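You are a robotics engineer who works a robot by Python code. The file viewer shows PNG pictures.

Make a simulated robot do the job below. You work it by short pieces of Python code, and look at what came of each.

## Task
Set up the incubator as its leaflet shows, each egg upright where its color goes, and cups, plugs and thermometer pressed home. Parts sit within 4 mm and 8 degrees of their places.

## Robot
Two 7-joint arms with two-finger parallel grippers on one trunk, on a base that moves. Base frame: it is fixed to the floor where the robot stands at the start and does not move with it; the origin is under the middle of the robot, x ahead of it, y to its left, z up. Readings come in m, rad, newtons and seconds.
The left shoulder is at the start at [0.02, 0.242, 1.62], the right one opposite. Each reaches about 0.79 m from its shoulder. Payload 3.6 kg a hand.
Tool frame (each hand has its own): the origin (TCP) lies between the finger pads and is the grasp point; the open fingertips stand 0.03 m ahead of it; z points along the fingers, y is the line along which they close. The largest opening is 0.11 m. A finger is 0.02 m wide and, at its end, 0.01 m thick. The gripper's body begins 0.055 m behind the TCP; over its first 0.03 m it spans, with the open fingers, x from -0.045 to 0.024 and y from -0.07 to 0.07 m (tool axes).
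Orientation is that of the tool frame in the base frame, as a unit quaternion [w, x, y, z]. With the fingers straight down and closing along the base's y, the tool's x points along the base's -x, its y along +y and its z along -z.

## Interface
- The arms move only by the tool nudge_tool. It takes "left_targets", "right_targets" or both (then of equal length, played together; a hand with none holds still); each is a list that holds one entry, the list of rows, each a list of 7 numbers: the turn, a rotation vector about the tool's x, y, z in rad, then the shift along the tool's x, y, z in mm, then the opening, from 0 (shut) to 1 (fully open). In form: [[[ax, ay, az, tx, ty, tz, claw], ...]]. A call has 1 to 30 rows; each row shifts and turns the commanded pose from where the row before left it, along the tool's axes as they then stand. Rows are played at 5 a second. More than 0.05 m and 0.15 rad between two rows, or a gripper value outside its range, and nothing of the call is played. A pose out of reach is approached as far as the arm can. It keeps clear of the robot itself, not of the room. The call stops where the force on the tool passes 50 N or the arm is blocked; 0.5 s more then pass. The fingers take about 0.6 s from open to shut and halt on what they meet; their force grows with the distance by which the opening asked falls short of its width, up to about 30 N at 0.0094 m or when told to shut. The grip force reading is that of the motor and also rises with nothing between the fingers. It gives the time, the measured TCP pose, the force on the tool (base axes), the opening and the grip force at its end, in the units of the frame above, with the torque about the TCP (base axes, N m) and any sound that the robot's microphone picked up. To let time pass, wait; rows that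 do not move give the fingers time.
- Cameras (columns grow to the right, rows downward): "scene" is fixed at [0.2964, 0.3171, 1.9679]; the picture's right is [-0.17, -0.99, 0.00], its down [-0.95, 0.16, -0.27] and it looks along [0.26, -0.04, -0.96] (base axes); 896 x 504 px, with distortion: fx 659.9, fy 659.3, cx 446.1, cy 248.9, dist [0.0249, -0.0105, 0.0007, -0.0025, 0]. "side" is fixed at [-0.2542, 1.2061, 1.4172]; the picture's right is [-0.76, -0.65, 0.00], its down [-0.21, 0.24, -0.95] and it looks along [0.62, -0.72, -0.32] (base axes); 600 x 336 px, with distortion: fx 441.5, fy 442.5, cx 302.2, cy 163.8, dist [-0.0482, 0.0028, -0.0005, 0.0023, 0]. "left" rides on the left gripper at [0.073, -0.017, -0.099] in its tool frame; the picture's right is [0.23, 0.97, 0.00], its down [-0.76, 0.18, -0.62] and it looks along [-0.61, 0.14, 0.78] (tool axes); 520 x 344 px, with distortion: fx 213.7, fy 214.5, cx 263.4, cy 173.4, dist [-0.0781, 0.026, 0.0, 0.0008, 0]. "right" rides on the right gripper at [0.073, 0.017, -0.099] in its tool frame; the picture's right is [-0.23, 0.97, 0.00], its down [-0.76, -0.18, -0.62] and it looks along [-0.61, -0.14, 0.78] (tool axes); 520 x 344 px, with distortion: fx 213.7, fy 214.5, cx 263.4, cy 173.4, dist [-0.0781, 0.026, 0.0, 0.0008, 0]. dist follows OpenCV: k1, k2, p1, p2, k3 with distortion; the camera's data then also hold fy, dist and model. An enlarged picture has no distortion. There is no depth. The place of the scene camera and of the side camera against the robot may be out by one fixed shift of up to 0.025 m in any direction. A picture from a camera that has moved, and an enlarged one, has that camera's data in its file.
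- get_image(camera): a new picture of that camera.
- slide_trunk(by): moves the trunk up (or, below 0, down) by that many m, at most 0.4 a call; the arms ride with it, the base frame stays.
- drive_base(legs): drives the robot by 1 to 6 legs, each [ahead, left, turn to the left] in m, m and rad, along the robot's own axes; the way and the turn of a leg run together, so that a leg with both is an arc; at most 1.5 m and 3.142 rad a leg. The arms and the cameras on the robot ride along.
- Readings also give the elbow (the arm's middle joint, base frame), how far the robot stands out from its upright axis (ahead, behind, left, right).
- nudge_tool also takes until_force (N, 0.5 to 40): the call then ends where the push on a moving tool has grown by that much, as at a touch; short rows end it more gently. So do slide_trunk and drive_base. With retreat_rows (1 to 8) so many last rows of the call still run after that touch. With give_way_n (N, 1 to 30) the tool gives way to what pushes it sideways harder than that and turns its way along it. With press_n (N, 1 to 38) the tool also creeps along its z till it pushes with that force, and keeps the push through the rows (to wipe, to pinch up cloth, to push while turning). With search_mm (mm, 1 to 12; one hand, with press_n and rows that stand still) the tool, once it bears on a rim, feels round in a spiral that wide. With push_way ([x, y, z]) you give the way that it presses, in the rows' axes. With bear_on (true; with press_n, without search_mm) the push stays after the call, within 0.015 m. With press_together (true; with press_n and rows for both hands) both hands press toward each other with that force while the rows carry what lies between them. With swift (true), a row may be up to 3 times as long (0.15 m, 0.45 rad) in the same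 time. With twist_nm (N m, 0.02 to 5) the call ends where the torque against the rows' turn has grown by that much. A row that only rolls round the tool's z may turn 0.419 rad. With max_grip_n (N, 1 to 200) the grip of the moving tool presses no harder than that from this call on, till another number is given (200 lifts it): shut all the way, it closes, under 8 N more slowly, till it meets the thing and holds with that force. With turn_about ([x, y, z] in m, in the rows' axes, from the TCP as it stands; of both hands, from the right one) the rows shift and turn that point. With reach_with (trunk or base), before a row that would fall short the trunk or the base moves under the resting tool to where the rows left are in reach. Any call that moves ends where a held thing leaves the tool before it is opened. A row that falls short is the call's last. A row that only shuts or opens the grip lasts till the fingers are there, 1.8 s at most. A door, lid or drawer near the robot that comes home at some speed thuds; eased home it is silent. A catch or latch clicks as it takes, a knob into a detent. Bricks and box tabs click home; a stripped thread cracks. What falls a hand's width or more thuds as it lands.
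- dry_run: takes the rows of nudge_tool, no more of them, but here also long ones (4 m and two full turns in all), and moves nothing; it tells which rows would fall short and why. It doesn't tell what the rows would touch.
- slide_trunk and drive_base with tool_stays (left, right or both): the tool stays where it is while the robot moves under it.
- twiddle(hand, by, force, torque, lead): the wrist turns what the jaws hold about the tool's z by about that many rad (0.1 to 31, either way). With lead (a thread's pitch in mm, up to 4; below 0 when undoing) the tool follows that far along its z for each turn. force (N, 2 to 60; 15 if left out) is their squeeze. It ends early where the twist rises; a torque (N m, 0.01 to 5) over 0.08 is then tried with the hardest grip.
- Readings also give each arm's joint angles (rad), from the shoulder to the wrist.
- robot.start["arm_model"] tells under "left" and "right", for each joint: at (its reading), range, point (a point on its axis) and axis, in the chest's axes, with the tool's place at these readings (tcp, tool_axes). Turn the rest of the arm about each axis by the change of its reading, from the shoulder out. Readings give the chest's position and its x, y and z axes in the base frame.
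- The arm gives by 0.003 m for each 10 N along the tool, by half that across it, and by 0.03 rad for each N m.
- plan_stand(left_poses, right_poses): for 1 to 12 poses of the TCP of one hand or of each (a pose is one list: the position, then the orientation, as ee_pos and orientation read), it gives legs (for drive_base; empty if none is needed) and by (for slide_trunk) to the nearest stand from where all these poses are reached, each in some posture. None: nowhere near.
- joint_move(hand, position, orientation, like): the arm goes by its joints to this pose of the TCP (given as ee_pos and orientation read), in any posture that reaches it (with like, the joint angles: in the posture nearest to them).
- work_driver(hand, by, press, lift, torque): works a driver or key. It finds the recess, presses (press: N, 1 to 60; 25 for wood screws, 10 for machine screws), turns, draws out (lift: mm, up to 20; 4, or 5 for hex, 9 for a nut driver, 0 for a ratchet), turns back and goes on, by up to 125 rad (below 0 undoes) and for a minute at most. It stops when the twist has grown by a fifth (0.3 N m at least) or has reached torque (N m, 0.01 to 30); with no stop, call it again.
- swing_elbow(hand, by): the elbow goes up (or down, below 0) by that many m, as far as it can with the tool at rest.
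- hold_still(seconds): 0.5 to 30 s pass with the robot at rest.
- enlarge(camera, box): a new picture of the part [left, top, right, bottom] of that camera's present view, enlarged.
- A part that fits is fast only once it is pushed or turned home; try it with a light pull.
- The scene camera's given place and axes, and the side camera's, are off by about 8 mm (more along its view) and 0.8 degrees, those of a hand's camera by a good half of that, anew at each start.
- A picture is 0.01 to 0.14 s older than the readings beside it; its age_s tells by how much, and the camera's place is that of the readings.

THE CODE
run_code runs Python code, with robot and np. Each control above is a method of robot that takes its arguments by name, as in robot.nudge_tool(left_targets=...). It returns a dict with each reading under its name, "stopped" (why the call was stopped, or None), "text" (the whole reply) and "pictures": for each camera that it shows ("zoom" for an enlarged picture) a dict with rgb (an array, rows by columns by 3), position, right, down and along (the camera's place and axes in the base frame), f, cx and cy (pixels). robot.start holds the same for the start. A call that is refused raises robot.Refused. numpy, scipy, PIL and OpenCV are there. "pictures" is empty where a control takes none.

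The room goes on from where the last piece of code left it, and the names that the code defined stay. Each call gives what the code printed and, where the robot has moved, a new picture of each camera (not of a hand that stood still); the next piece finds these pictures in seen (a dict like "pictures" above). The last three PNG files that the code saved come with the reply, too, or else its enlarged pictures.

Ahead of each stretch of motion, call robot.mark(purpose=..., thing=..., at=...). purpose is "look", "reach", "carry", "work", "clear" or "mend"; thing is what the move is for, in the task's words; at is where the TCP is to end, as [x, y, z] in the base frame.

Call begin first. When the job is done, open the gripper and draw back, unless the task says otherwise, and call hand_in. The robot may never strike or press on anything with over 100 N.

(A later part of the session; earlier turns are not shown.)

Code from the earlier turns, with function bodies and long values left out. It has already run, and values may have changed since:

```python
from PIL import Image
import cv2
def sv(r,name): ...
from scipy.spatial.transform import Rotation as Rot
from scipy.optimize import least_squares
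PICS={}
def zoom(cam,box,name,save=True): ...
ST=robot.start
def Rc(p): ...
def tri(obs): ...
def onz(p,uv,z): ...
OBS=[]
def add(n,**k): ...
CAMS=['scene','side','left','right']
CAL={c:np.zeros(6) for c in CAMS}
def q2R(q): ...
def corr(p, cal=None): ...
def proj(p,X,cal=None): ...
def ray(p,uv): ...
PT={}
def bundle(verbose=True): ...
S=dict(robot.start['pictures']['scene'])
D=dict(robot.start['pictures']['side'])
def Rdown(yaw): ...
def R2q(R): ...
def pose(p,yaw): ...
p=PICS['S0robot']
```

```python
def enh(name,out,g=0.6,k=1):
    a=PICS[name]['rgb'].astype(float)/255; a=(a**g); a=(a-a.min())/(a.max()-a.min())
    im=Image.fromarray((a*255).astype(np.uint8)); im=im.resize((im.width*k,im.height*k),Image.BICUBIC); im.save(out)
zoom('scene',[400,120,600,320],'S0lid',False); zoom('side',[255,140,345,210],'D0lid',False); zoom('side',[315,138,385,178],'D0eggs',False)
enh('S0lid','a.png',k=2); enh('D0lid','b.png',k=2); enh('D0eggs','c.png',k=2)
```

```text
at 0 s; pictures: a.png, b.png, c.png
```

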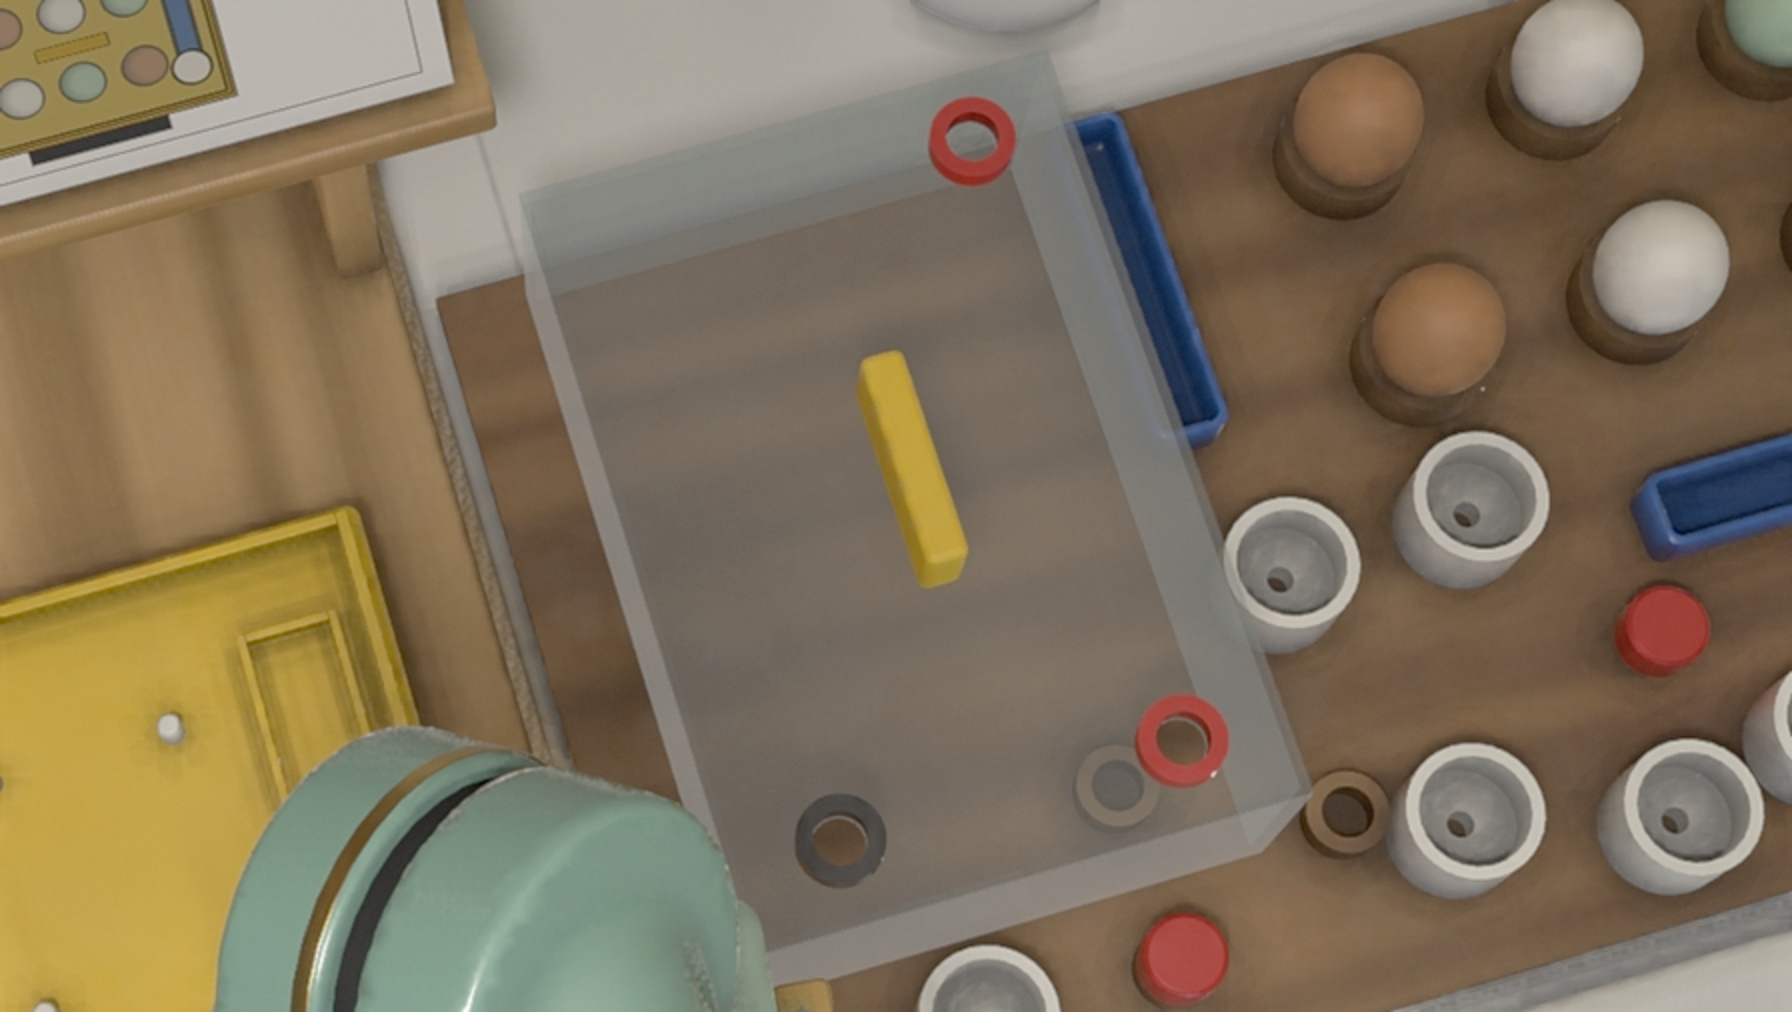

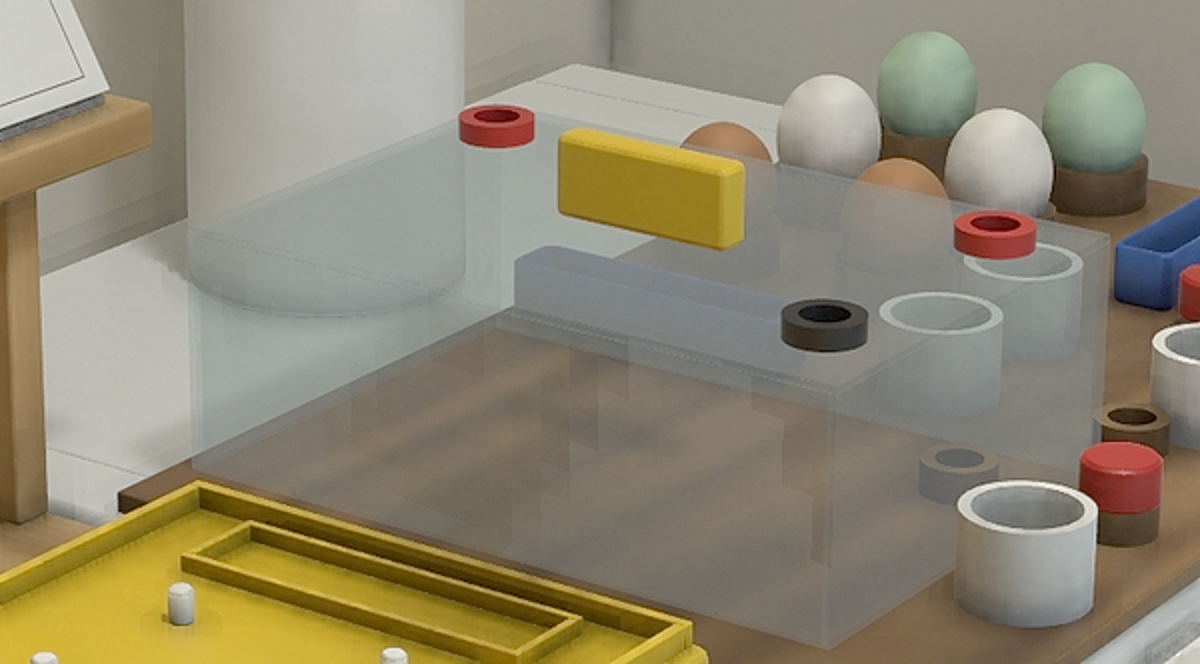

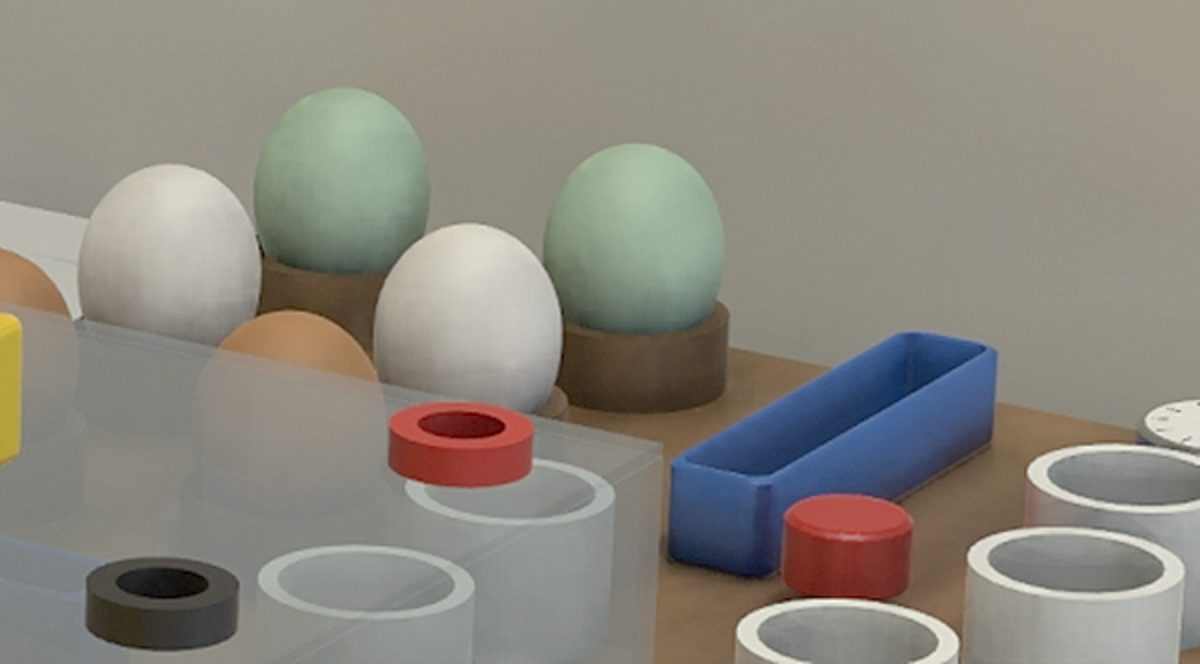

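```python
add('S0lid',lFL=(521/2,194/2),lFR=(1047/2,49/2),lNR=(1312/2,793/2),rr2=(974/2,137/2))
add('D0lid',lFL=(188/2,228/2),lNR=(1108/2,234/2),rr2=(497/2,117/2))
add('S0b',t2a=(379,133),t2b=(398,186),t2c=(658,112),t2d=(638,60))
add('D0eggs',t2a=(667/2,461/2),t2b=(764/2,482/2),t2c=(1003/2,346/2),t2d=(909/2,329/2))
ZG=[['c1','c2','c3','c4','c5','c6'],['BL','BM','BR','FL','FM','FR'],['kBL','kBR','kFL','kFR'],['rr1','rr2','br'],['lFL','lNR'],['t2a','t2b','t2c','t2d']]
WT={}
def bundle(verbose=True):
    names=sorted({f for n,f,uv in OBS}); 
    names=[f for f in names if len({n for n,g,uv in OBS if g==f})>1]
    X0=np.array([PT[f] if f in PT else tri([(PICS[n],uv) for n,g,uv in OBS if g==f])[0] for f in names])
    ob=[(n,names.index(f),uv) for n,f,uv in OBS if f in names]
    byp={}
    for k,(n,j,uv) in enumerate(ob): byp.setdefault(n,[]).append(k)
    J=np.array([j for n,j,uv in ob]); UV=np.array([uv for n,j,uv in ob]); W=np.array([WT.get(n,1.0) for n,j,uv in ob])
    zg=[[names.index(f) for f in g if f in names] for g in ZG]
    def res(x):
        cal={c:x[6*i:6*i+6] for i,c in enumerate(CAMS)}; X=x[24:].reshape(-1,3)
        e=np.zeros((len(ob),2))
        for n,ks in byp.items(): e[ks]=(proj(PICS[n],X[J[ks]],cal)-UV[ks])*W[ks,None]
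        r=[e.ravel()]
        for c in CAMS:
            s=[.012]*3+[.009]*3 if c in('scene','side') else [.003]*3+[.005]*3
            r.append(cal[c]/np.array(s))
        for g in zg:
            if len(g)>1: r.append((X[g,2]-X[g,2].mean())/0.0002)
        return np.concatenate(r)
    s=least_squares(res,np.concatenate([CAL[c] for c in CAMS]+[X0.ravel()]),loss='soft_l1',x_scale=0.003)
    for i,c in enumerate(CAMS): CAL[c]=s.x[6*i:6*i+6]
    for j,f in enumerate(names): PT[f]=s.x[24:].reshape(-1,3)[j]
    if verbose:
        for c in CAMS: print(c,np.round(CAL[c][:3]*1000,1),np.round(np.degrees(CAL[c][3:]),2))
        r=s.fun[:2*len(ob)].reshape(-1,2); print('rms',np.sqrt((r**2).mean()))
        for (n,j,uv),e in zip(ob,r):
            if np.linalg.norm(e)>2: print('  big',n,names[j],e.round(1))
        print('; '.join(f+' '+str(PT[f].round(4)) for f in names))
    return s
s=bundle()
zl=PT['lFL'][2]
print('lid far right',onz(PICS['S0lid'],(1047/2,49/2),zl),'near left',onz(PICS['D0lid'],(835/2,388/2),zl))
zt=PT['t2a'][2]
print('t1',[onz(PICS['S0t1'],uv,zt).round(4) for uv in[(440,93),(567,438),(370,113),(489,455)]])
print('lid bottom',tri([(PICS['S0lid'],(528/2,295/2)),(PICS['D0lid'],(194/2,468/2))]))
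print('handle',tri([(PICS['S0lid'],(880/2,355/2)),(PICS['D0lid'],(570/2,131/2))]),tri([(PICS['S0lid'],(947/2,558/2)),(PICS['D0lid'],(735/2,163/2))]))
for nm,a,b in[('eB1',(154,220),None),('eW1',(373,160),(170,272)),('eG1',(588,100),(342,193)),('eB2',(235,430),(292,418)),('eW2',(457,368),(469,333)),('eG2',(676,306),(634,249))]:
    if b: print(nm,tri([(PICS['S0eggs'],a),(PICS['D0eggs'],np.array(b)/2)]))
```

```text
scene [-13.7   0.5  24.9] [-0.13  0.23  0.63]
side [-3.6 12.8 -5.1] [-0.03  0.04 -0.52]
left [-0.8  0.2 -7.9] [-0.03 -0.09 -0.27]
right [0.3 0.2 2.1] [-0.21 -0.12 -0.05]
rms 0.7826441055292321
  big S0a c1 [-0.5 -2.2]
  big L0parts c1 [ 0.7 -3.1]
  big R0parts c3 [ 1.  -2.1]
  big R0parts p1 [-0.3  3.3]
  big S0base kBR [-2.9 -0.2]
  big D0base kFL [-3.1 -1. ]
  big L0base kBR [-2.2 -1.4]
  big D0eggs t2a [-2.7  0.1]
BL [0.5739 0.5465 0.9033]; BM [0.5803 0.4864 0.9033]; BR [0.5869 0.4258 0.9033]; FL [0.4952 0.5378 0.9033]; FM [0.5016 0.4774 0.9033]; FR [0.5084 0.4167 0.9033]; br [0.5014 0.2267 0.9578]; c1 [0.4493 0.1849 0.894 ]; c2 [0.4859 0.018  0.894 ]; c3 [ 0.4749 -0.0516  0.894 ]; c4 [ 0.4956 -0.1085  0.8939]; c5 [0.5783 0.0562 0.8939]; c6 [ 0.589  -0.0105  0.894 ]; kBL [0.6198 0.6256 0.9007]; kBR [0.6501 0.3572 0.9007]; kFL [0.4325 0.6054 0.9007]; kFR [0.4613 0.3379 0.9007]; lFL [0.7284 0.2858 0.95  ]; lNR [0.4915 0.0812 0.95  ]; p1 [0.4583 0.118  0.8882]; p2 [ 0.5377 -0.0623  0.8867]; rr1 [0.5135 0.1178 0.9578]; rr2 [0.7189 0.14   0.9578]; t2a [ 0.5892 -0.0674  0.8862]; t2b [ 0.5645 -0.0694  0.8862]; t2c [ 0.5774 -0.189   0.8862]; t2d [ 0.6019 -0.1872  0.8861]; th [ 0.509  -0.173   0.8864]; wr [0.4974 0.0514 0.8726]
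lid far right [0.7481381  0.10870398 0.94999405] near left [0.47094325 0.25956793 0.94999405]
t1 [array([0.7504, 0.076 , 0.8862]), array([0.6332, 0.0626, 0.8862]), array([0.7476, 0.0988, 0.8862]), array([0.632 , 0.087 , 0.8862])]
lid bottom (array([0.72830694, 0.28588166, 0.86215831]), [np.float64(0.2), np.float64(0.2)])
handle (array([0.64330446, 0.18713289, 0.97955914]), [np.float64(0.4), np.float64(0.4)]) (array([0.57565279, 0.18045798, 0.98100231]), [np.float64(0.1), np.float64(0.1)])
eW1 (array([ 0.73706738, -0.08161029,  0.89525729]), [np.float64(0.3), np.float64(0.3)])
eG1 (array([ 0.74584182, -0.16031654,  0.89512993]), [np.float64(0.2), np.float64(0.2)])
eB2 (array([ 0.64870384, -0.01096704,  0.89690939]), [np.float64(0.1), np.float64(0.1)])
eW2 (array([ 0.65780127, -0.09022902,  0.89546989]), [np.float64(0.2), np.float64(0.2)])
eG2 (array([ 0.6665256 , -0.16892191,  0.89555074]), [np.float64(0.2), np.float64(0.2)])
at 0 s; pictures: none, as the robot has not moved
```

```python
zoom('side',[290,45,380,130],'D0hand',False); zoom('side',[395,55,465,125],'D0handR',False); zoom('scene',[700,280,896,440],'S0handR',False)
def ov(name,pts,out,k=2,g=0.6,lines=[]):
    p=PICS[name]; a=p['rgb'].astype(float)/255; a=a**g
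    im=cv2.resize((a*255).astype(np.uint8),None,fx=k,fy=k,interpolation=cv2.INTER_CUBIC)
    f=lambda X:(proj(p,np.array(X,float))+0.5)*k-0.5
    for X in pts:
        u=f(X); cv2.circle(im,(int(round(u[0]*16)),int(round(u[1]*16))),32,(255,0,255),-1,cv2.LINE_AA,4)
    for L in lines:
        u=f(L); cv2.polylines(im,[np.round(u*16).astype(np.int32)],False,(0,255,255),1,cv2.LINE_AA,4)
    Image.fromarray(im).save(out)
def handlines(tcp,R,w):
    L=[]
    for s in(1,-1):
        L.append([[0.01,s*w/2,-0.055],[0.01,s*w/2,0.03],[-0.01,s*w/2,0.03],[-0.01,s*w/2,-0.055]])
        L.append([[0.01,s*w/2,0.03],[0.01,s*(w/2+.01),0.03],[-0.01,s*(w/2+.01),0.03],[-0.01,s*w/2,0.03]])
    L.append([[-0.045,-.07,-.055],[-0.045,.07,-.055],[.024,.07,-.055],[.024,-.07,-.055],[-0.045,-.07,-.055]])
    return [np.array(tcp)+np.array(l)@R.T for l in L]
LL=handlines(ST['left_ee_pos'],q2R(ST['left_orientation']),0.11); LR=handlines(ST['right_ee_pos'],q2R(ST['right_orientation']),0.11)
ov('D0hand',[],'a.png',lines=LL); ov('D0handR',[],'b.png',lines=LR); ov('S0handR',[],'c.png',lines=LR)
```

```text
at 0 s; pictures: a.png, b.png, c.png
```

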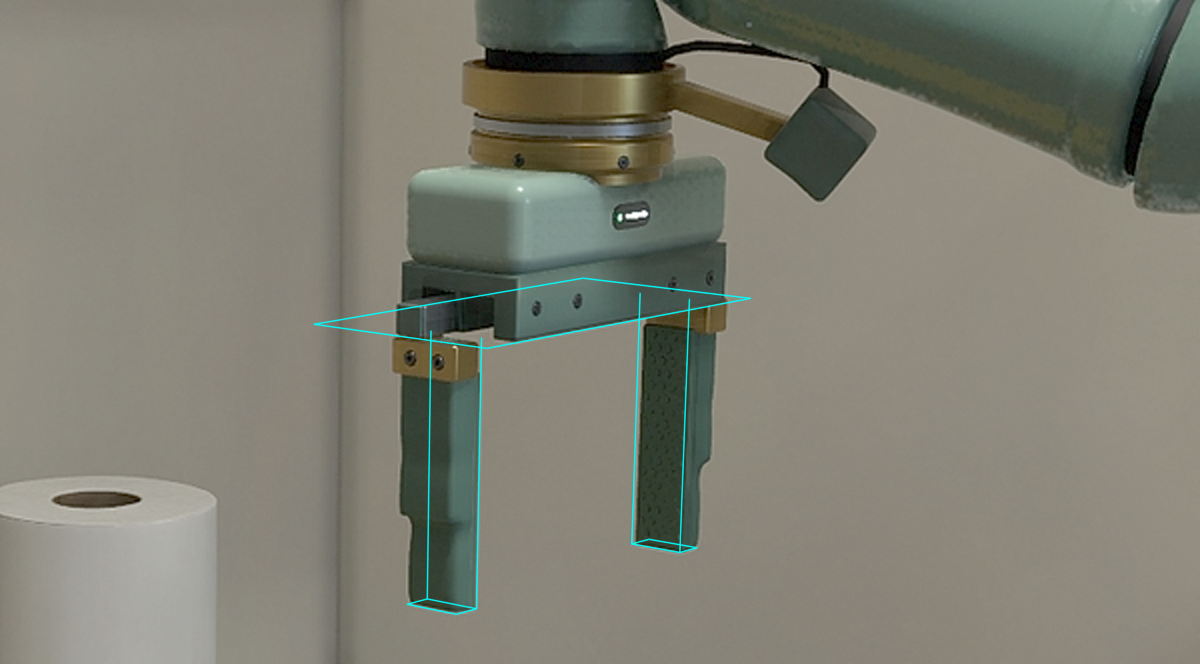

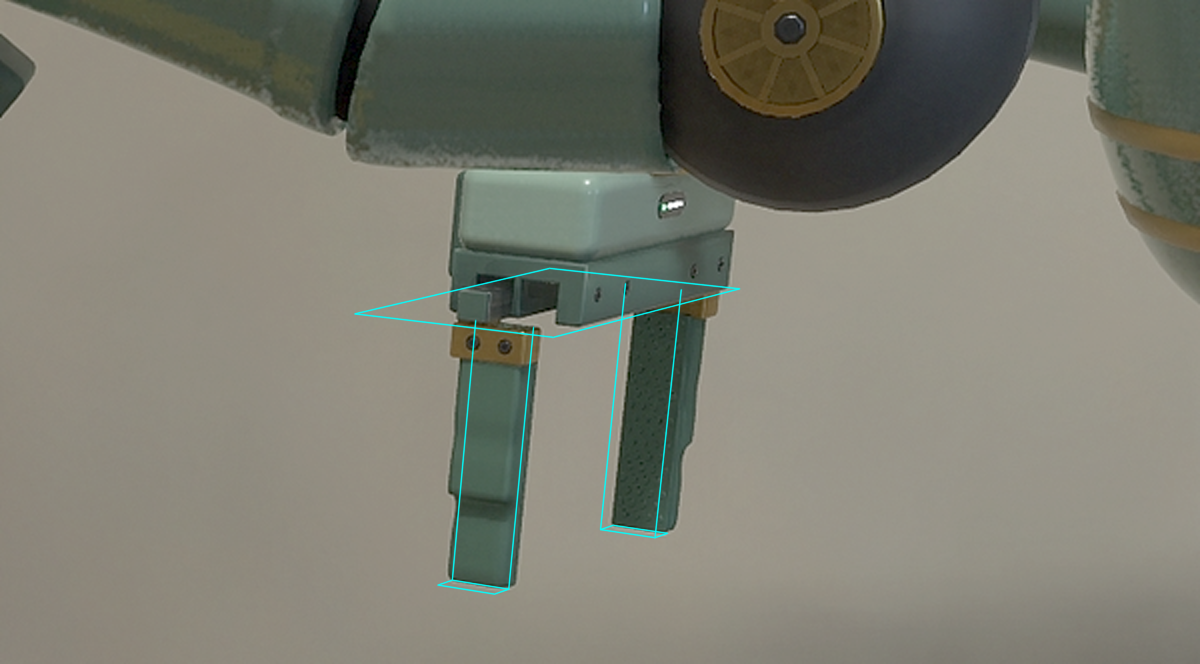

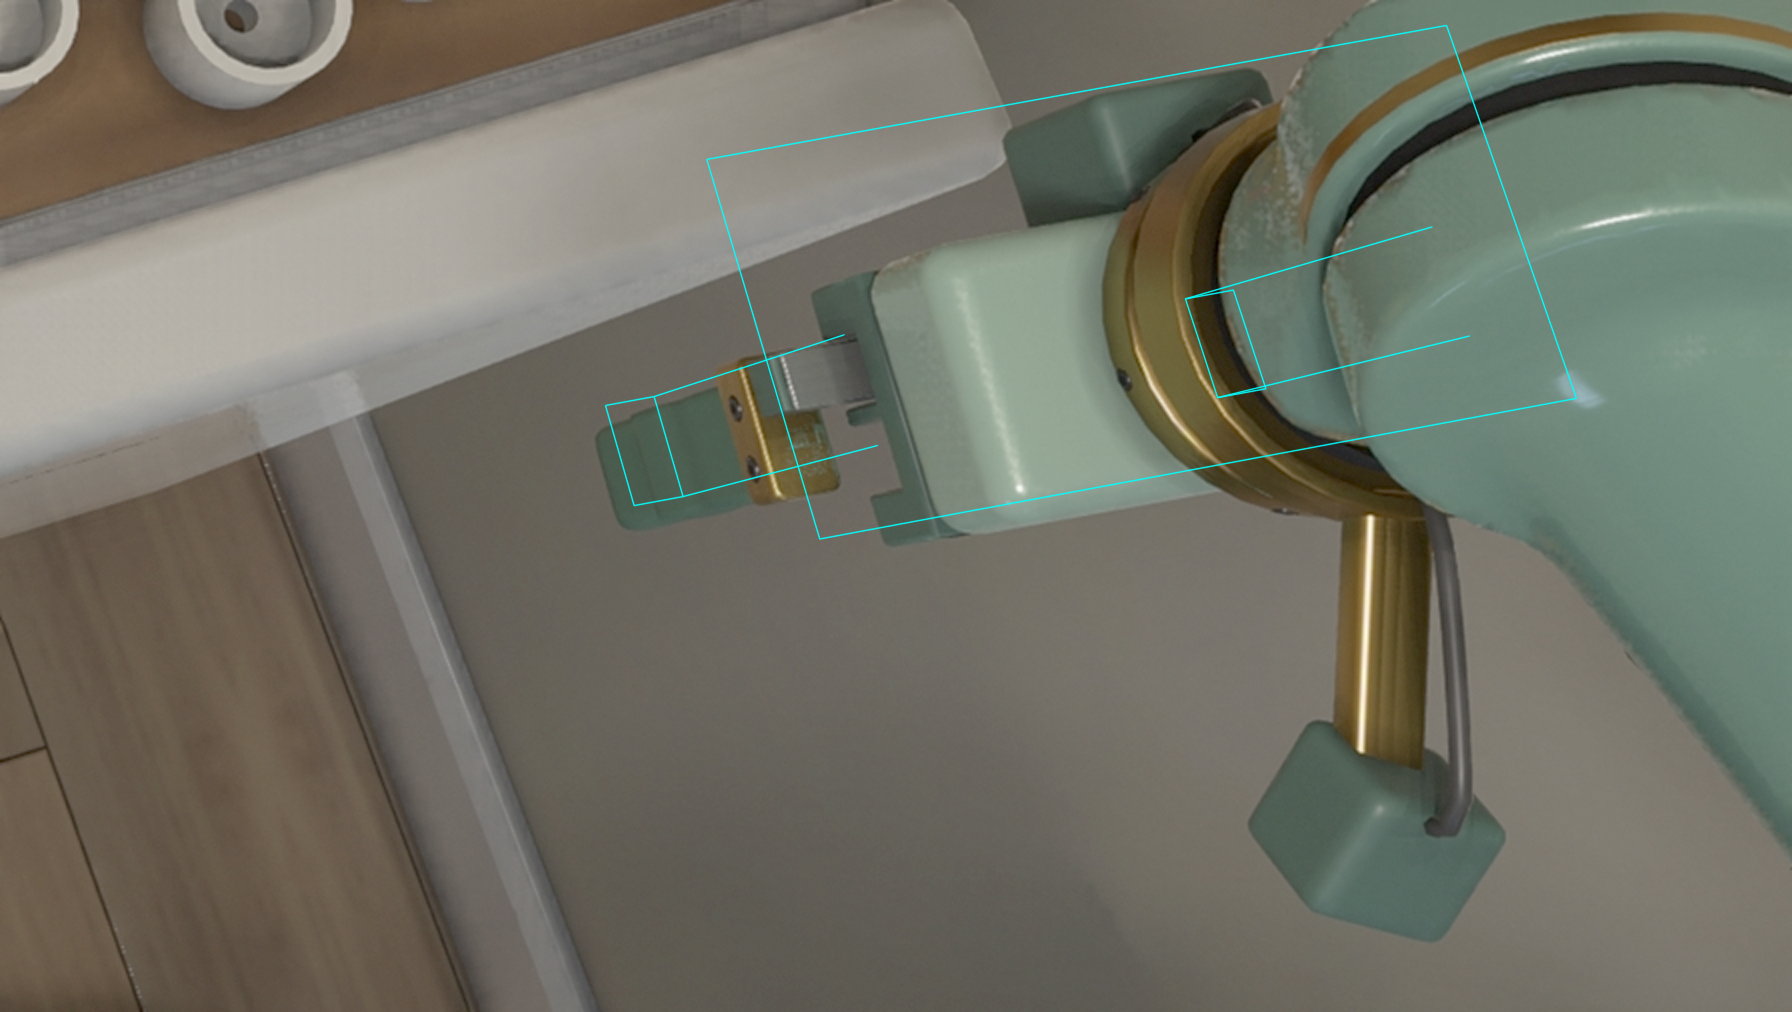

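```python
zoom('right',[330,85,450,200],'R0fa',False); zoom('right',[100,125,220,240],'R0fb',False); zoom('left',[300,135,420,240],'L0fa',False)
ov('R0fa',[],'a.png',lines=LR); ov('R0fb',[],'b.png',lines=LR); ov('L0fa',[],'c.png',lines=LL)
```

```text
at 0 s; pictures: a.png, b.png, c.png
```

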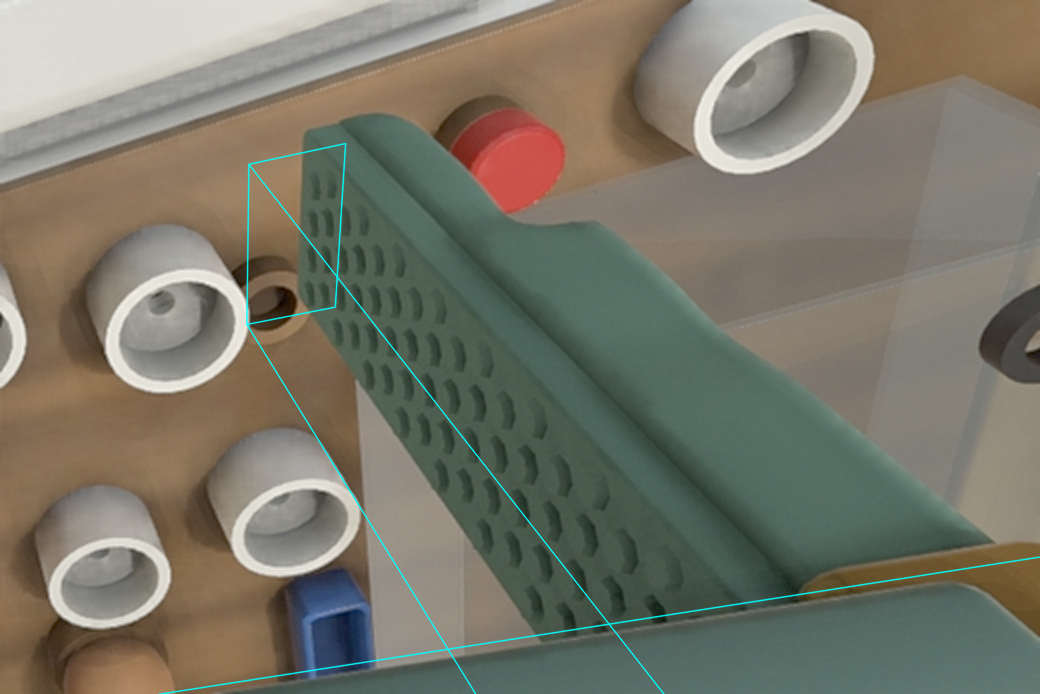

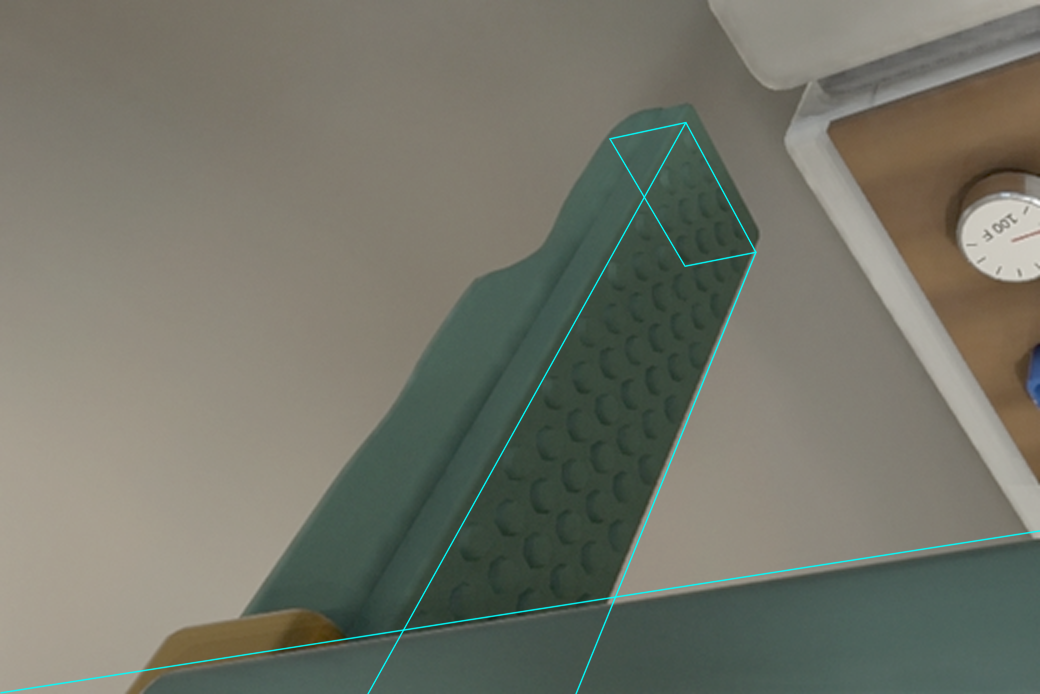

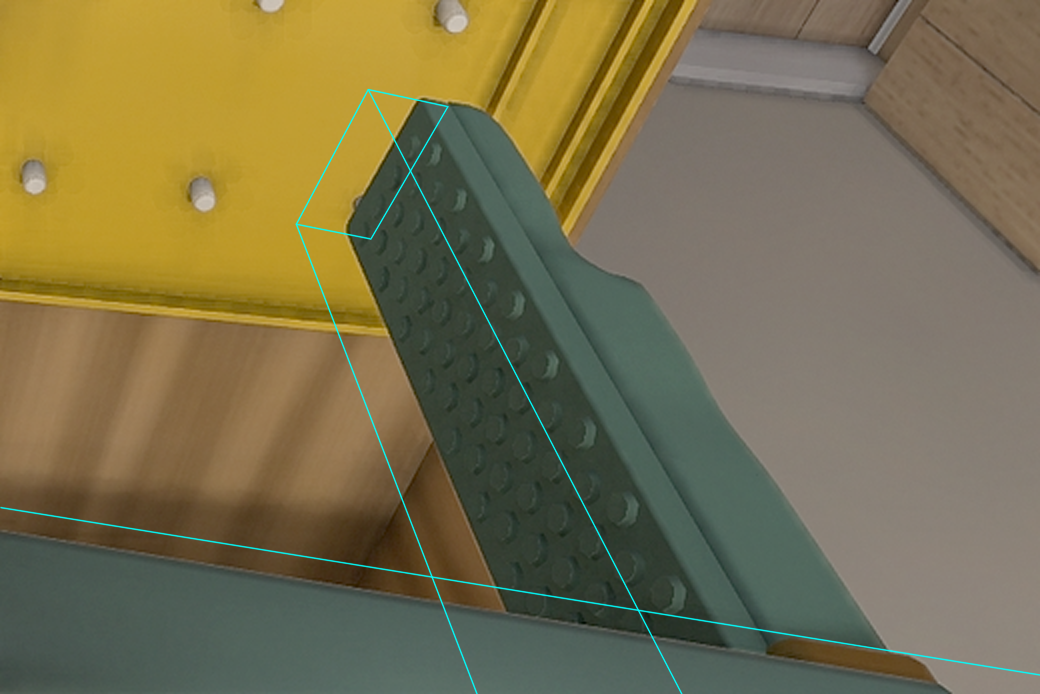

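```python
zoom('left',[130,95,250,200],'L0fb',False); ov('L0fb',[],'a.png',lines=LL)
print(ST['left_orientation'],ST['right_orientation'],type(ST['left_ee_pos']))
for h in('left','right'):
    p=robot.start['pictures'][h]; R=q2R(ST[h+'_orientation']); print(h,(R.T@(p['position']-np.array(ST[h+'_ee_pos']))).round(4),(R.T@Rc(p)).round(4))
```

```text
[-0.001, 0.0, 1.0, -0.001] [-0.001, 0.0, 1.0, 0.0] <class 'list'>
left [ 0.0735 -0.0158 -0.0979] [[ 2.265e-01 -7.620e-01 -6.068e-01]
 [ 9.740e-01  1.766e-01  1.418e-01]
 [-9.000e-04 -6.232e-01  7.821e-01]]
right [ 0.0739  0.0161 -0.0998] [[-2.286e-01 -7.608e-01 -6.074e-01]
 [ 9.735e-01 -1.790e-01 -1.421e-01]
 [-7.000e-04 -6.238e-01  7.816e-01]]
at 0 s; pictures: a.png
```

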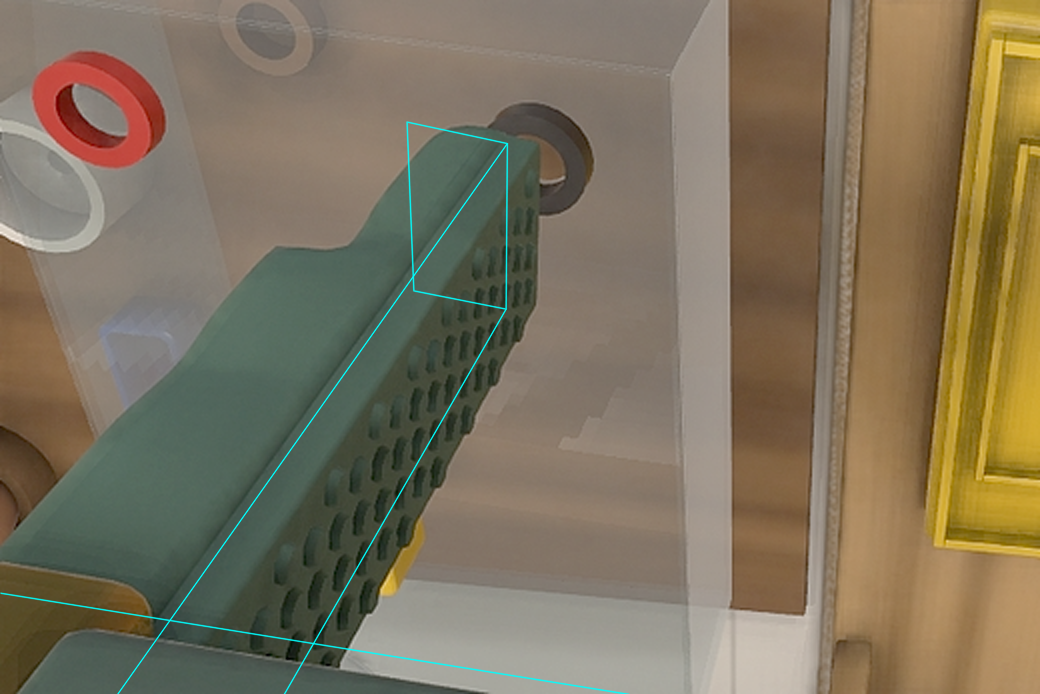

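```python
def mount(h):
    s=1 if h=='right' else -1; a=np.radians(13.15)*s; t=np.radians(38.57)
    e=np.array([np.cos(a),np.sin(a),0]); r=np.array([-np.sin(a),np.cos(a),0]); z=np.array([0,0,1.])
    al=-np.sin(t)*e+np.cos(t)*z; dn=np.cross(al,r)
    return 0.075*e-0.099*z, np.array([r,dn,al]).T
def toolpose(p):
    m,M=mount(p['cam']); R0=Rc(p); U,_,Vt=np.linalg.svd(R0); R=U@Vt@M.T
    return np.array(p['position'])-R@m,R
KN=[]  # (picture, world point, uv, weight)
def known(n,tp,loc,uv,w=1.0): KN.append((n,tp[0]+tp[1]@np.array(loc),np.array(uv,float),w))
tR=toolpose(PICS['R0fa']); tL=toolpose(PICS['L0fa']); print(tR[0],tL[0])
wR=0.0549
known('R0fa',tR,(0.01,wR,0.03),(305/2,128/2),.5); known('R0fa',tR,(-0.01,wR,0.03),(298/2,298/2),.5)
known('R0fb',tR,(0.01,-wR,0.03),(692/2,101/2),.5); known('R0fb',tR,(-0.01,-wR,0.03),(763/2,237/2),.5)
known('L0fa',tL,(0.01,wR,0.03),(420/2,95/2),.5); known('L0fa',tL,(-0.01,wR,0.03),(345/2,230/2),.5)
known('L0fb',tL,(0.01,-wR,0.03),(539/2,139/2),.5); known('L0fb',tL,(-0.01,-wR,0.03),(537/2,305/2),.5)
known('D0hand',tL,(0.01,wR,0.03),(478/2,608/2),.7); known('D0hand',tL,(-0.01,wR,0.03),(634/2,544/2),0)
known('D0hand',tL,(-0.01,wR+.01,0.03),(408/2,604/2),.7); known('D0hand',tL,(-0.01,-wR,0.03),(634/2,544/2),.7); known('D0hand',tL,(0.01,-wR-.01,0.03),(698/2,548/2),.7)
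known('D0handR',tR,(0.01,wR,0.03),(517/2,586/2),.7); known('D0handR',tR,(-0.01,wR+.01,0.03),(447/2,580/2),.7); known('D0handR',tR,(-0.01,-wR,0.03),(612/2,523/2),.7); known('D0handR',tR,(0.01,-wR-.01,0.03),(677/2,529/2),.7)
known('S0handR',tR,(-0.01,wR+.01,0.03),(594/2,428/2),.7); known('S0handR',tR,(0.01,wR+.01,0.03),(623/2,533/2),.7)
def bundle(verbose=True,show=None):
    names=sorted({f for n,f,uv in OBS}); 
    names=[f for f in names if len({n for n,g,uv in OBS if g==f})>1]
    X0=np.array([PT[f] if f in PT else tri([(PICS[n],uv) for n,g,uv in OBS if g==f])[0] for f in names])
    ob=[(n,names.index(f),uv) for n,f,uv in OBS if f in names]
    byp={}
    for k,(n,j,uv) in enumerate(ob): byp.setdefault(n,[]).append(k)
    J=np.array([j for n,j,uv in ob]); UV=np.array([uv for n,j,uv in ob]); W=np.array([WT.get(n,1.0) for n,j,uv in ob])
    zg=[[names.index(f) for f in g if f in names] for g in ZG]
    def res(x):
        cal={c:x[6*i:6*i+6] for i,c in enumerate(CAMS)}; X=x[24:].reshape(-1,3)
        e=np.zeros((len(ob),2))
        for n,ks in byp.items(): e[ks]=(proj(PICS[n],X[J[ks]],cal)-UV[ks])*W[ks,None]
        r=[e.ravel()]
        for n,Xk,uv,w in KN: r.append((proj(PICS[n],Xk,cal)-uv)*w)
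        for c in CAMS:
            s=[.015]*3+[.009]*3 if c in('scene','side') else [.004]*3+[.006]*3
            r.append(cal[c]/np.array(s))
        for g in zg:
            if len(g)>1: r.append((X[g,2]-X[g,2].mean())/0.0002)
        return np.concatenate(r)
    s=least_squares(res,np.concatenate([CAL[c] for c in CAMS]+[X0.ravel()]),loss='soft_l1',x_scale=0.003)
    for i,c in enumerate(CAMS): CAL[c]=s.x[6*i:6*i+6]
    for j,f in enumerate(names): PT[f]=s.x[24:].reshape(-1,3)[j]
    if verbose:
        for c in CAMS: print(c,np.round(CAL[c][:3]*1000,1),np.round(np.degrees(CAL[c][3:]),2))
        r=s.fun[:2*len(ob)].reshape(-1,2); print('rms',np.sqrt((r**2).mean()))
        for (n,j,uv),e in zip(ob,r):
            if np.linalg.norm(e)>2: print('  big',n,names[j],e.round(1))
        print('known',[(n,(proj(PICS[n],Xk)-uv).round(1).tolist()) for n,Xk,uv,w in KN if w>0])
        print('; '.join(f+' '+str(PT[f].round(4)) for f in names if show is None or f in show))
    return s
s=bundle()
```

```text
[ 0.33737244 -0.08379217  1.1446866 ] [0.40669183 0.33186307 1.18548817]
scene [-8.9 -0.8 25.2] [0.04 0.15 0.5 ]
side [-1.6 13.2 -5.3] [-0.08 -0.1  -0.67]
left [-3.5 -2.2 -3.9] [-0.39 -0.3  -0.52]
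right [-3.9  1.3  7.9] [-0.43 -0.16 -0.  ]
rms 0.793094256636408
  big S0a c1 [-0.6 -2.4]
  big L0parts c1 [-0.1 -3. ]
  big R0parts c3 [ 0.7 -1.9]
  big R0parts p1 [-0.2  2.8]
  big S0base kBR [-3.  -0.2]
  big D0base kFL [-2.8 -1. ]
  big L0base kBR [-2.3 -1.7]
  big D0eggs t2a [-2.7  0.1]
known [('R0fa', [-0.1, 0.3]), ('R0fa', [-0.3, 0.8]), ('R0fb', [-0.2, -0.9]), ('R0fb', [0.6, -0.4]), ('L0fa', [-0.2, -1.1]), ('L0fa', [-1.7, -0.3]), ('L0fb', [1.7, -0.6]), ('L0fb', [0.6, 0.8]), ('D0hand', [-0.4, -0.1]), ('D0hand', [-0.0, -0.4]), ('D0hand', [-0.3, -0.2]), ('D0hand', [0.3, -0.2]), ('D0handR', [0.3, -1.4]), ('D0handR', [-0.1, -0.6]), ('D0handR', [-1.0, 0.7]), ('D0handR', [0.1, -0.4]), ('S0handR', [0.6, 1.3]), ('S0handR', [0.3, -0.9])]
BL [0.5785 0.5437 0.8986]; BM [0.5851 0.4832 0.8986]; BR [0.5919 0.4225 0.8986]; FL [0.4994 0.5346 0.8986]; FM [0.5059 0.474  0.8986]; FR [0.5129 0.4131 0.8986]; br [0.5062 0.2221 0.9537]; c1 [0.4542 0.18   0.8898]; c2 [0.4913 0.0124 0.8897]; c3 [ 0.4803 -0.0576  0.8898]; c4 [ 0.5014 -0.1146  0.8897]; c5 [0.5841 0.0509 0.8897]; c6 [ 0.5951 -0.0162  0.8897]; kBL [0.6245 0.6234 0.8959]; kBR [0.6557 0.3536 0.8959]; kFL [0.4363 0.602  0.8959]; kFR [0.4657 0.3339 0.896 ]; lFL [0.7345 0.2821 0.9457]; lNR [0.4968 0.0758 0.9458]; p1 [0.4633 0.1128 0.8839]; p2 [ 0.5435 -0.0682  0.8826]; rr1 [0.5186 0.1127 0.9537]; rr2 [0.7253 0.1355 0.9537]; t2a [ 0.5954 -0.0732  0.8819]; t2b [ 0.5706 -0.0753  0.8819]; t2c [ 0.5839 -0.1955  0.8819]; t2d [ 0.6085 -0.1937  0.8818]; th [ 0.515  -0.1794  0.8823]; wr [0.5029 0.0459 0.8682]
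at 0 s; pictures: none, as the robot has not moved
```

```python
AM=robot.start['arm_model']['right']
A_at=np.array(AM['at']);A_p=np.array(AM['point']);A_a=np.array(AM['axis']);A_a/=np.linalg.norm(A_a,axis=1)[:,None];A_r=np.array(AM['range'])
def fk(q):
    R=np.eye(3);t=np.zeros(3);pts=[]
    for i in range(7):
        pts.append(R@A_p[i]+t)
        Ri=Rot.from_rotvec(A_a[i]*(q[i]-A_at[i])).as_matrix()
        t=R@(A_p[i]-Ri@A_p[i])+t;R=R@Ri
    return R@np.array(AM['tcp'])+t,R@np.array(AM['tool_axes']).T,pts
def ik(stand,p,R,q0):
    x,y,h,z=stand;Rh=Rot.from_euler('z',h,degrees=True).as_matrix()
    pc=Rh.T@(np.array(p)-[x,y,z]);Rcst=Rh.T@R
    def f(q):
        a,b,_=fk(q);return np.r_[(a-pc)*1000,Rot.from_matrix(b@Rcst.T).as_rotvec()*300,(q-q0)*0.3]
    s=least_squares(f,np.clip(q0,A_r[:,0]+.051,A_r[:,1]-.051),bounds=(A_r[:,0]+.05,A_r[:,1]-.05))
    return s.x,np.linalg.norm(s.fun[:6]),Rh@fk(s.x)[2][3]+[x,y,z]
tests=[('t1',(0.69,0.065,0.90),6),('mid',(0.58,0.25,1.04),6),('Lpock',(0.533,0.587,0.94),6),('Rpock',(0.558,0.37,0.94),6),('t2',(0.59,-0.134,0.895),96),('c1',(0.454,0.18,0.90),96),('c1up',(0.454,0.18,1.0),96),('BL',(0.578,0.544,0.93),96),('eG1',(0.752,-0.166,0.91),96),('eG1up',(0.752,-0.166,1.0),96),('p1',(0.463,0.113,0.90),96),('plugL',(0.59,0.588,1.0),96),('plugLup',(0.59,0.588,1.06),96)]
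for stand in[(0.05,0.20,70,1.32),(0.05,0.24,60,1.32)]:
    q=A_at.copy();print(stand)
    for n,p,y in tests:
        q,e,el=ik(stand,p,Rdown(y),q);print(' ',n,round(e,1),q.round(2),el.round(2))
```

```text
(0.05, 0.2, 70, 1.32)
  t1 0.0 [-0.38  0.47  1.07  1.54  1.31 -2.16  0.93] [ 0.41 -0.    1.07]
  mid 0.0 [-0.73  1.05  0.7   2.18  1.92 -2.11  2.08] [ 0.52 -0.03  1.2 ]
  Lpock 0.0 [ 0.72  0.29 -0.24  1.04  1.11 -2.13  1.9 ] [0.44 0.31 1.11]
  Rpock 0.0 [ 0.01  0.65  0.08  1.85  1.55 -2.35  2.1 ] [0.47 0.1  1.07]
  t2 0.0 [-0.9   0.25  1.28  1.54  1.48 -1.78 -1.12] [ 0.3  -0.11  1.13]
  c1 0.0 [-0.4  -0.24  0.78  2.34  1.05 -2.41 -0.3 ] [0.2  0.06 1.03]
  c1up 32.7 [-0.74  0.49  0.64  2.46  1.78 -2.43  0.54] [ 0.38 -0.07  1.11]
  BL 0.0 [ 0.63  0.34 -0.07  1.1   1.07 -2.16  0.21] [0.45 0.29 1.1 ]
  eG1 0.0 [-0.68  0.95  1.2   0.42  1.47 -1.56 -1.59] [ 0.51 -0.04  1.19]
  eG1up 0.0 [-0.95  0.86  1.42  0.84  1.66 -1.88 -1.26] [ 0.47 -0.09  1.21]
  p1 0.0 [-0.81  0.04  0.72  2.33  1.21 -2.04 -0.25] [ 0.24 -0.07  1.09]
  plugL 0.0 [ 0.88  0.15  0.25  0.94  0.74 -2.3   0.09] [0.42 0.36 1.15]
  plugLup 0.0 [ 0.97  0.07  0.38  1.03  0.74 -2.57  0.19] [0.41 0.38 1.17]
(0.05, 0.24, 60, 1.32)
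  t1 0.0 [-0.22  0.54  0.89  1.47  1.27 -2.16  0.88] [0.41 0.01 1.07]
  mid 0.0 [-0.43  1.16  0.38  2.13  1.92 -2.09  2.02] [ 0.51 -0.03  1.21]
  Lpock 0.0 [ 0.79  0.22 -0.43  0.99  1.15 -2.08  1.87] [0.44 0.31 1.12]
  Rpock 0.0 [ 0.17  0.73 -0.21  1.81  1.55 -2.22  2.05] [0.48 0.09 1.09]
  t2 0.0 [-0.17  1.75 -1.68  1.49  0.72  0.43  0.02] [ 0.54 -0.02  1.35]
  c1 0.0 [ 0.23  1.56 -1.29  2.3   0.97 -1.03  0.72] [ 0.55 -0.01  1.29]
  c1up 22.2 [ 0.87  1.79 -1.63  2.46  1.4  -1.18  0.5 ] [ 0.52 -0.05  1.34]
  BL 0.0 [ 1.16  0.61 -1.49  1.04  1.79 -1.5   0.26] [0.53 0.27 1.21]
  eG1 41.5 [ 1.3   1.76 -2.52  0.9   2.81 -0.86 -1.73] [ 0.51 -0.06  1.31]
  eG1up 0.0 [ 1.32  1.79 -2.33  0.69  2.81 -1.24 -1.66] [ 0.51 -0.06  1.31]
  p1 0.0 [ 1.41  1.83 -2.52  2.29  0.93 -0.93  0.44] [ 0.5  -0.07  1.31]
  plugL 0.0 [ 1.44  0.49 -1.83  0.86  2.13 -1.49  0.17] [0.52 0.32 1.28]
  plugLup 0.0 [ 1.56  0.54 -1.83  0.96  2.2  -1.61  0.26] [0.53 0.31 1.31]
at 0 s; pictures: none, as the robot has not moved
```

```python
def leg_to(x,y,h):
    x0,y0,h0=ST['robot x, y, heading']; ca=np.array(ST['chest axes'])
    th=np.radians(h)-h0; c,s=np.cos(h0),np.sin(h0)
    d=np.array([[c,s],[-s,c]])@np.array([x-x0,y-y0])
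    V=np.eye(2) if abs(th)<1e-4 else np.array([[np.sin(th),-(1-np.cos(th))],[1-np.cos(th),np.sin(th)]])/th
    v=np.linalg.solve(V,d); return [float(v[0]),float(v[1]),float(th)]
def brief(r):
    print('t',r['t'],'stop',r['stopped'],'pos',r['right_ee_pos'],'q',r['right_orientation'],'F',r['right_contact_force'],'T',r['right_wrist_torque'],'w',r['right_grip_width'],'gf',r['right_grip_force'],'J',r['right_joint angles'])
    for l in r['text'].split('\n'):
        if not l.startswith(('left_','right_','t:','trunk travel','robot x','stands out','chest ')): print('   |',l)
leg=leg_to(-0.013,0.333,52); print(leg)
robot.mark(purpose='reach',thing='first trough',at=[0.69,0.065,0.90])
ST=robot.drive_base(legs=[leg]); print(ST['text'])
```

```text
[0.14091113180941042, 0.3147985485236488, 0.9025712110370514]
t: 3.8
left_ee_pos: [-0.0215, 0.862, 1.1857]
left_orientation: [-0.001, -0.439, 0.899, -0.001]
left_contact_force: [0.4, -0.4, 0.3]
left_wrist_torque: [-0.01, 0.01, -0.03]
left_grip_width: 0.11
left_grip_force: 0.2
left_joint angles: [0.272, 0.033, 0.25, 1.567, 0.824, -2.33, 0.602]
left_elbow: [-0.1329, 0.6007, 1.328]
right_ee_pos: [0.2628, 0.5514, 1.1438]
right_orientation: [-0.001, -0.439, 0.899, -0.002]
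right_contact_force: [0.2, -0.1, -0.6]
right_wrist_torque: [-0.01, -0.05, 0.0]
right_grip_width: 0.1097
right_grip_force: 0.0
right_joint angles: [0.134, 0.002, -0.52, 1.625, 0.826, -2.166, 1.283]
right_elbow: [0.2234, 0.2639, 1.3143]
trunk travel left (down, up): [-0.734, 0.029]
robot x, y, heading: [-0.0097, 0.3331, 0.908]
stands out: [0.466, 0.306, 0.402, 0.303]
chest position: [-0.0115, 0.3392, 1.6206]
chest axes: [[0.6153, 0.7883, -0.0008], [-0.7883, 0.6153, -0.001], [-0.0003, 0.0013, 1.0]]
at 4 s; pictures: scene, right, left, side
```

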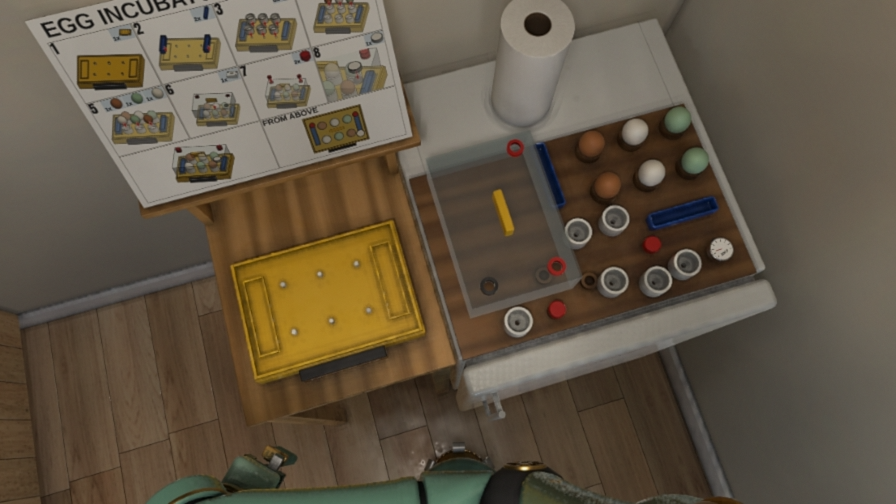

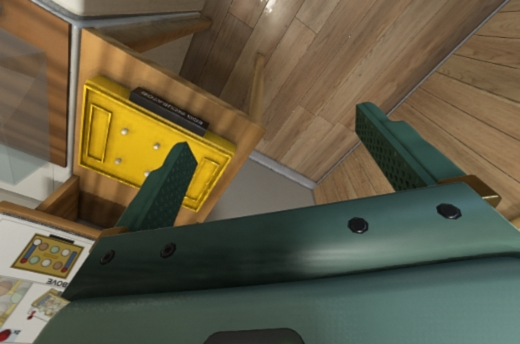

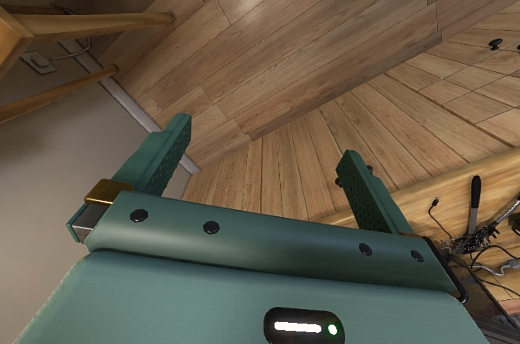

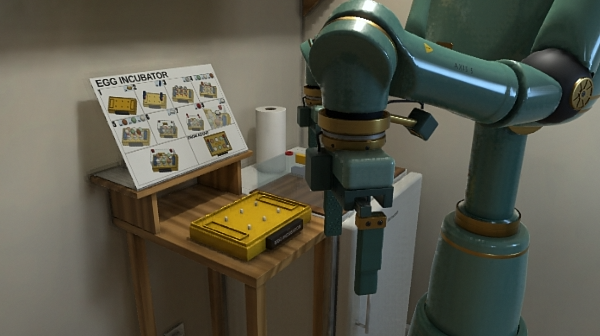

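```python
zoom('scene',[215,210,435,390],'S1base',False); zoom('right',[70,65,250,215],'R1base',False)
for n in('S1base','R1base'):
    ov(n,[PT[k] for k in['BL','BM','BR','FL','FM','FR','kBL','kBR','kFL','kFR']],n+'.png')
ST=robot.slide_trunk(by=-0.29,tool_stays='right'); brief(ST); print(ST['chest position'],ST['right_elbow'],ST['left_ee_pos'])
```

```text
t 5.0 stop None pos [0.2641, 0.5499, 1.1451] q [0.0, -0.439, 0.899, 0.0] F [0.3, 0.1, 0.8] T [0.01, 0.0, 0.02] w 0.1097 gf 0.0 J [0.12, -0.054, -0.459, 1.724, 0.883, -2.356, 1.344]
   | right hand out of reach, approached as far as the arm can: row 1
[-0.0116, 0.3358, 1.5883] [0.2084, 0.272, 1.2834] [-0.0211, 0.8614, 1.1526]
at 5 s; pictures: scene, left, side, S1base.png, R1base.png
```

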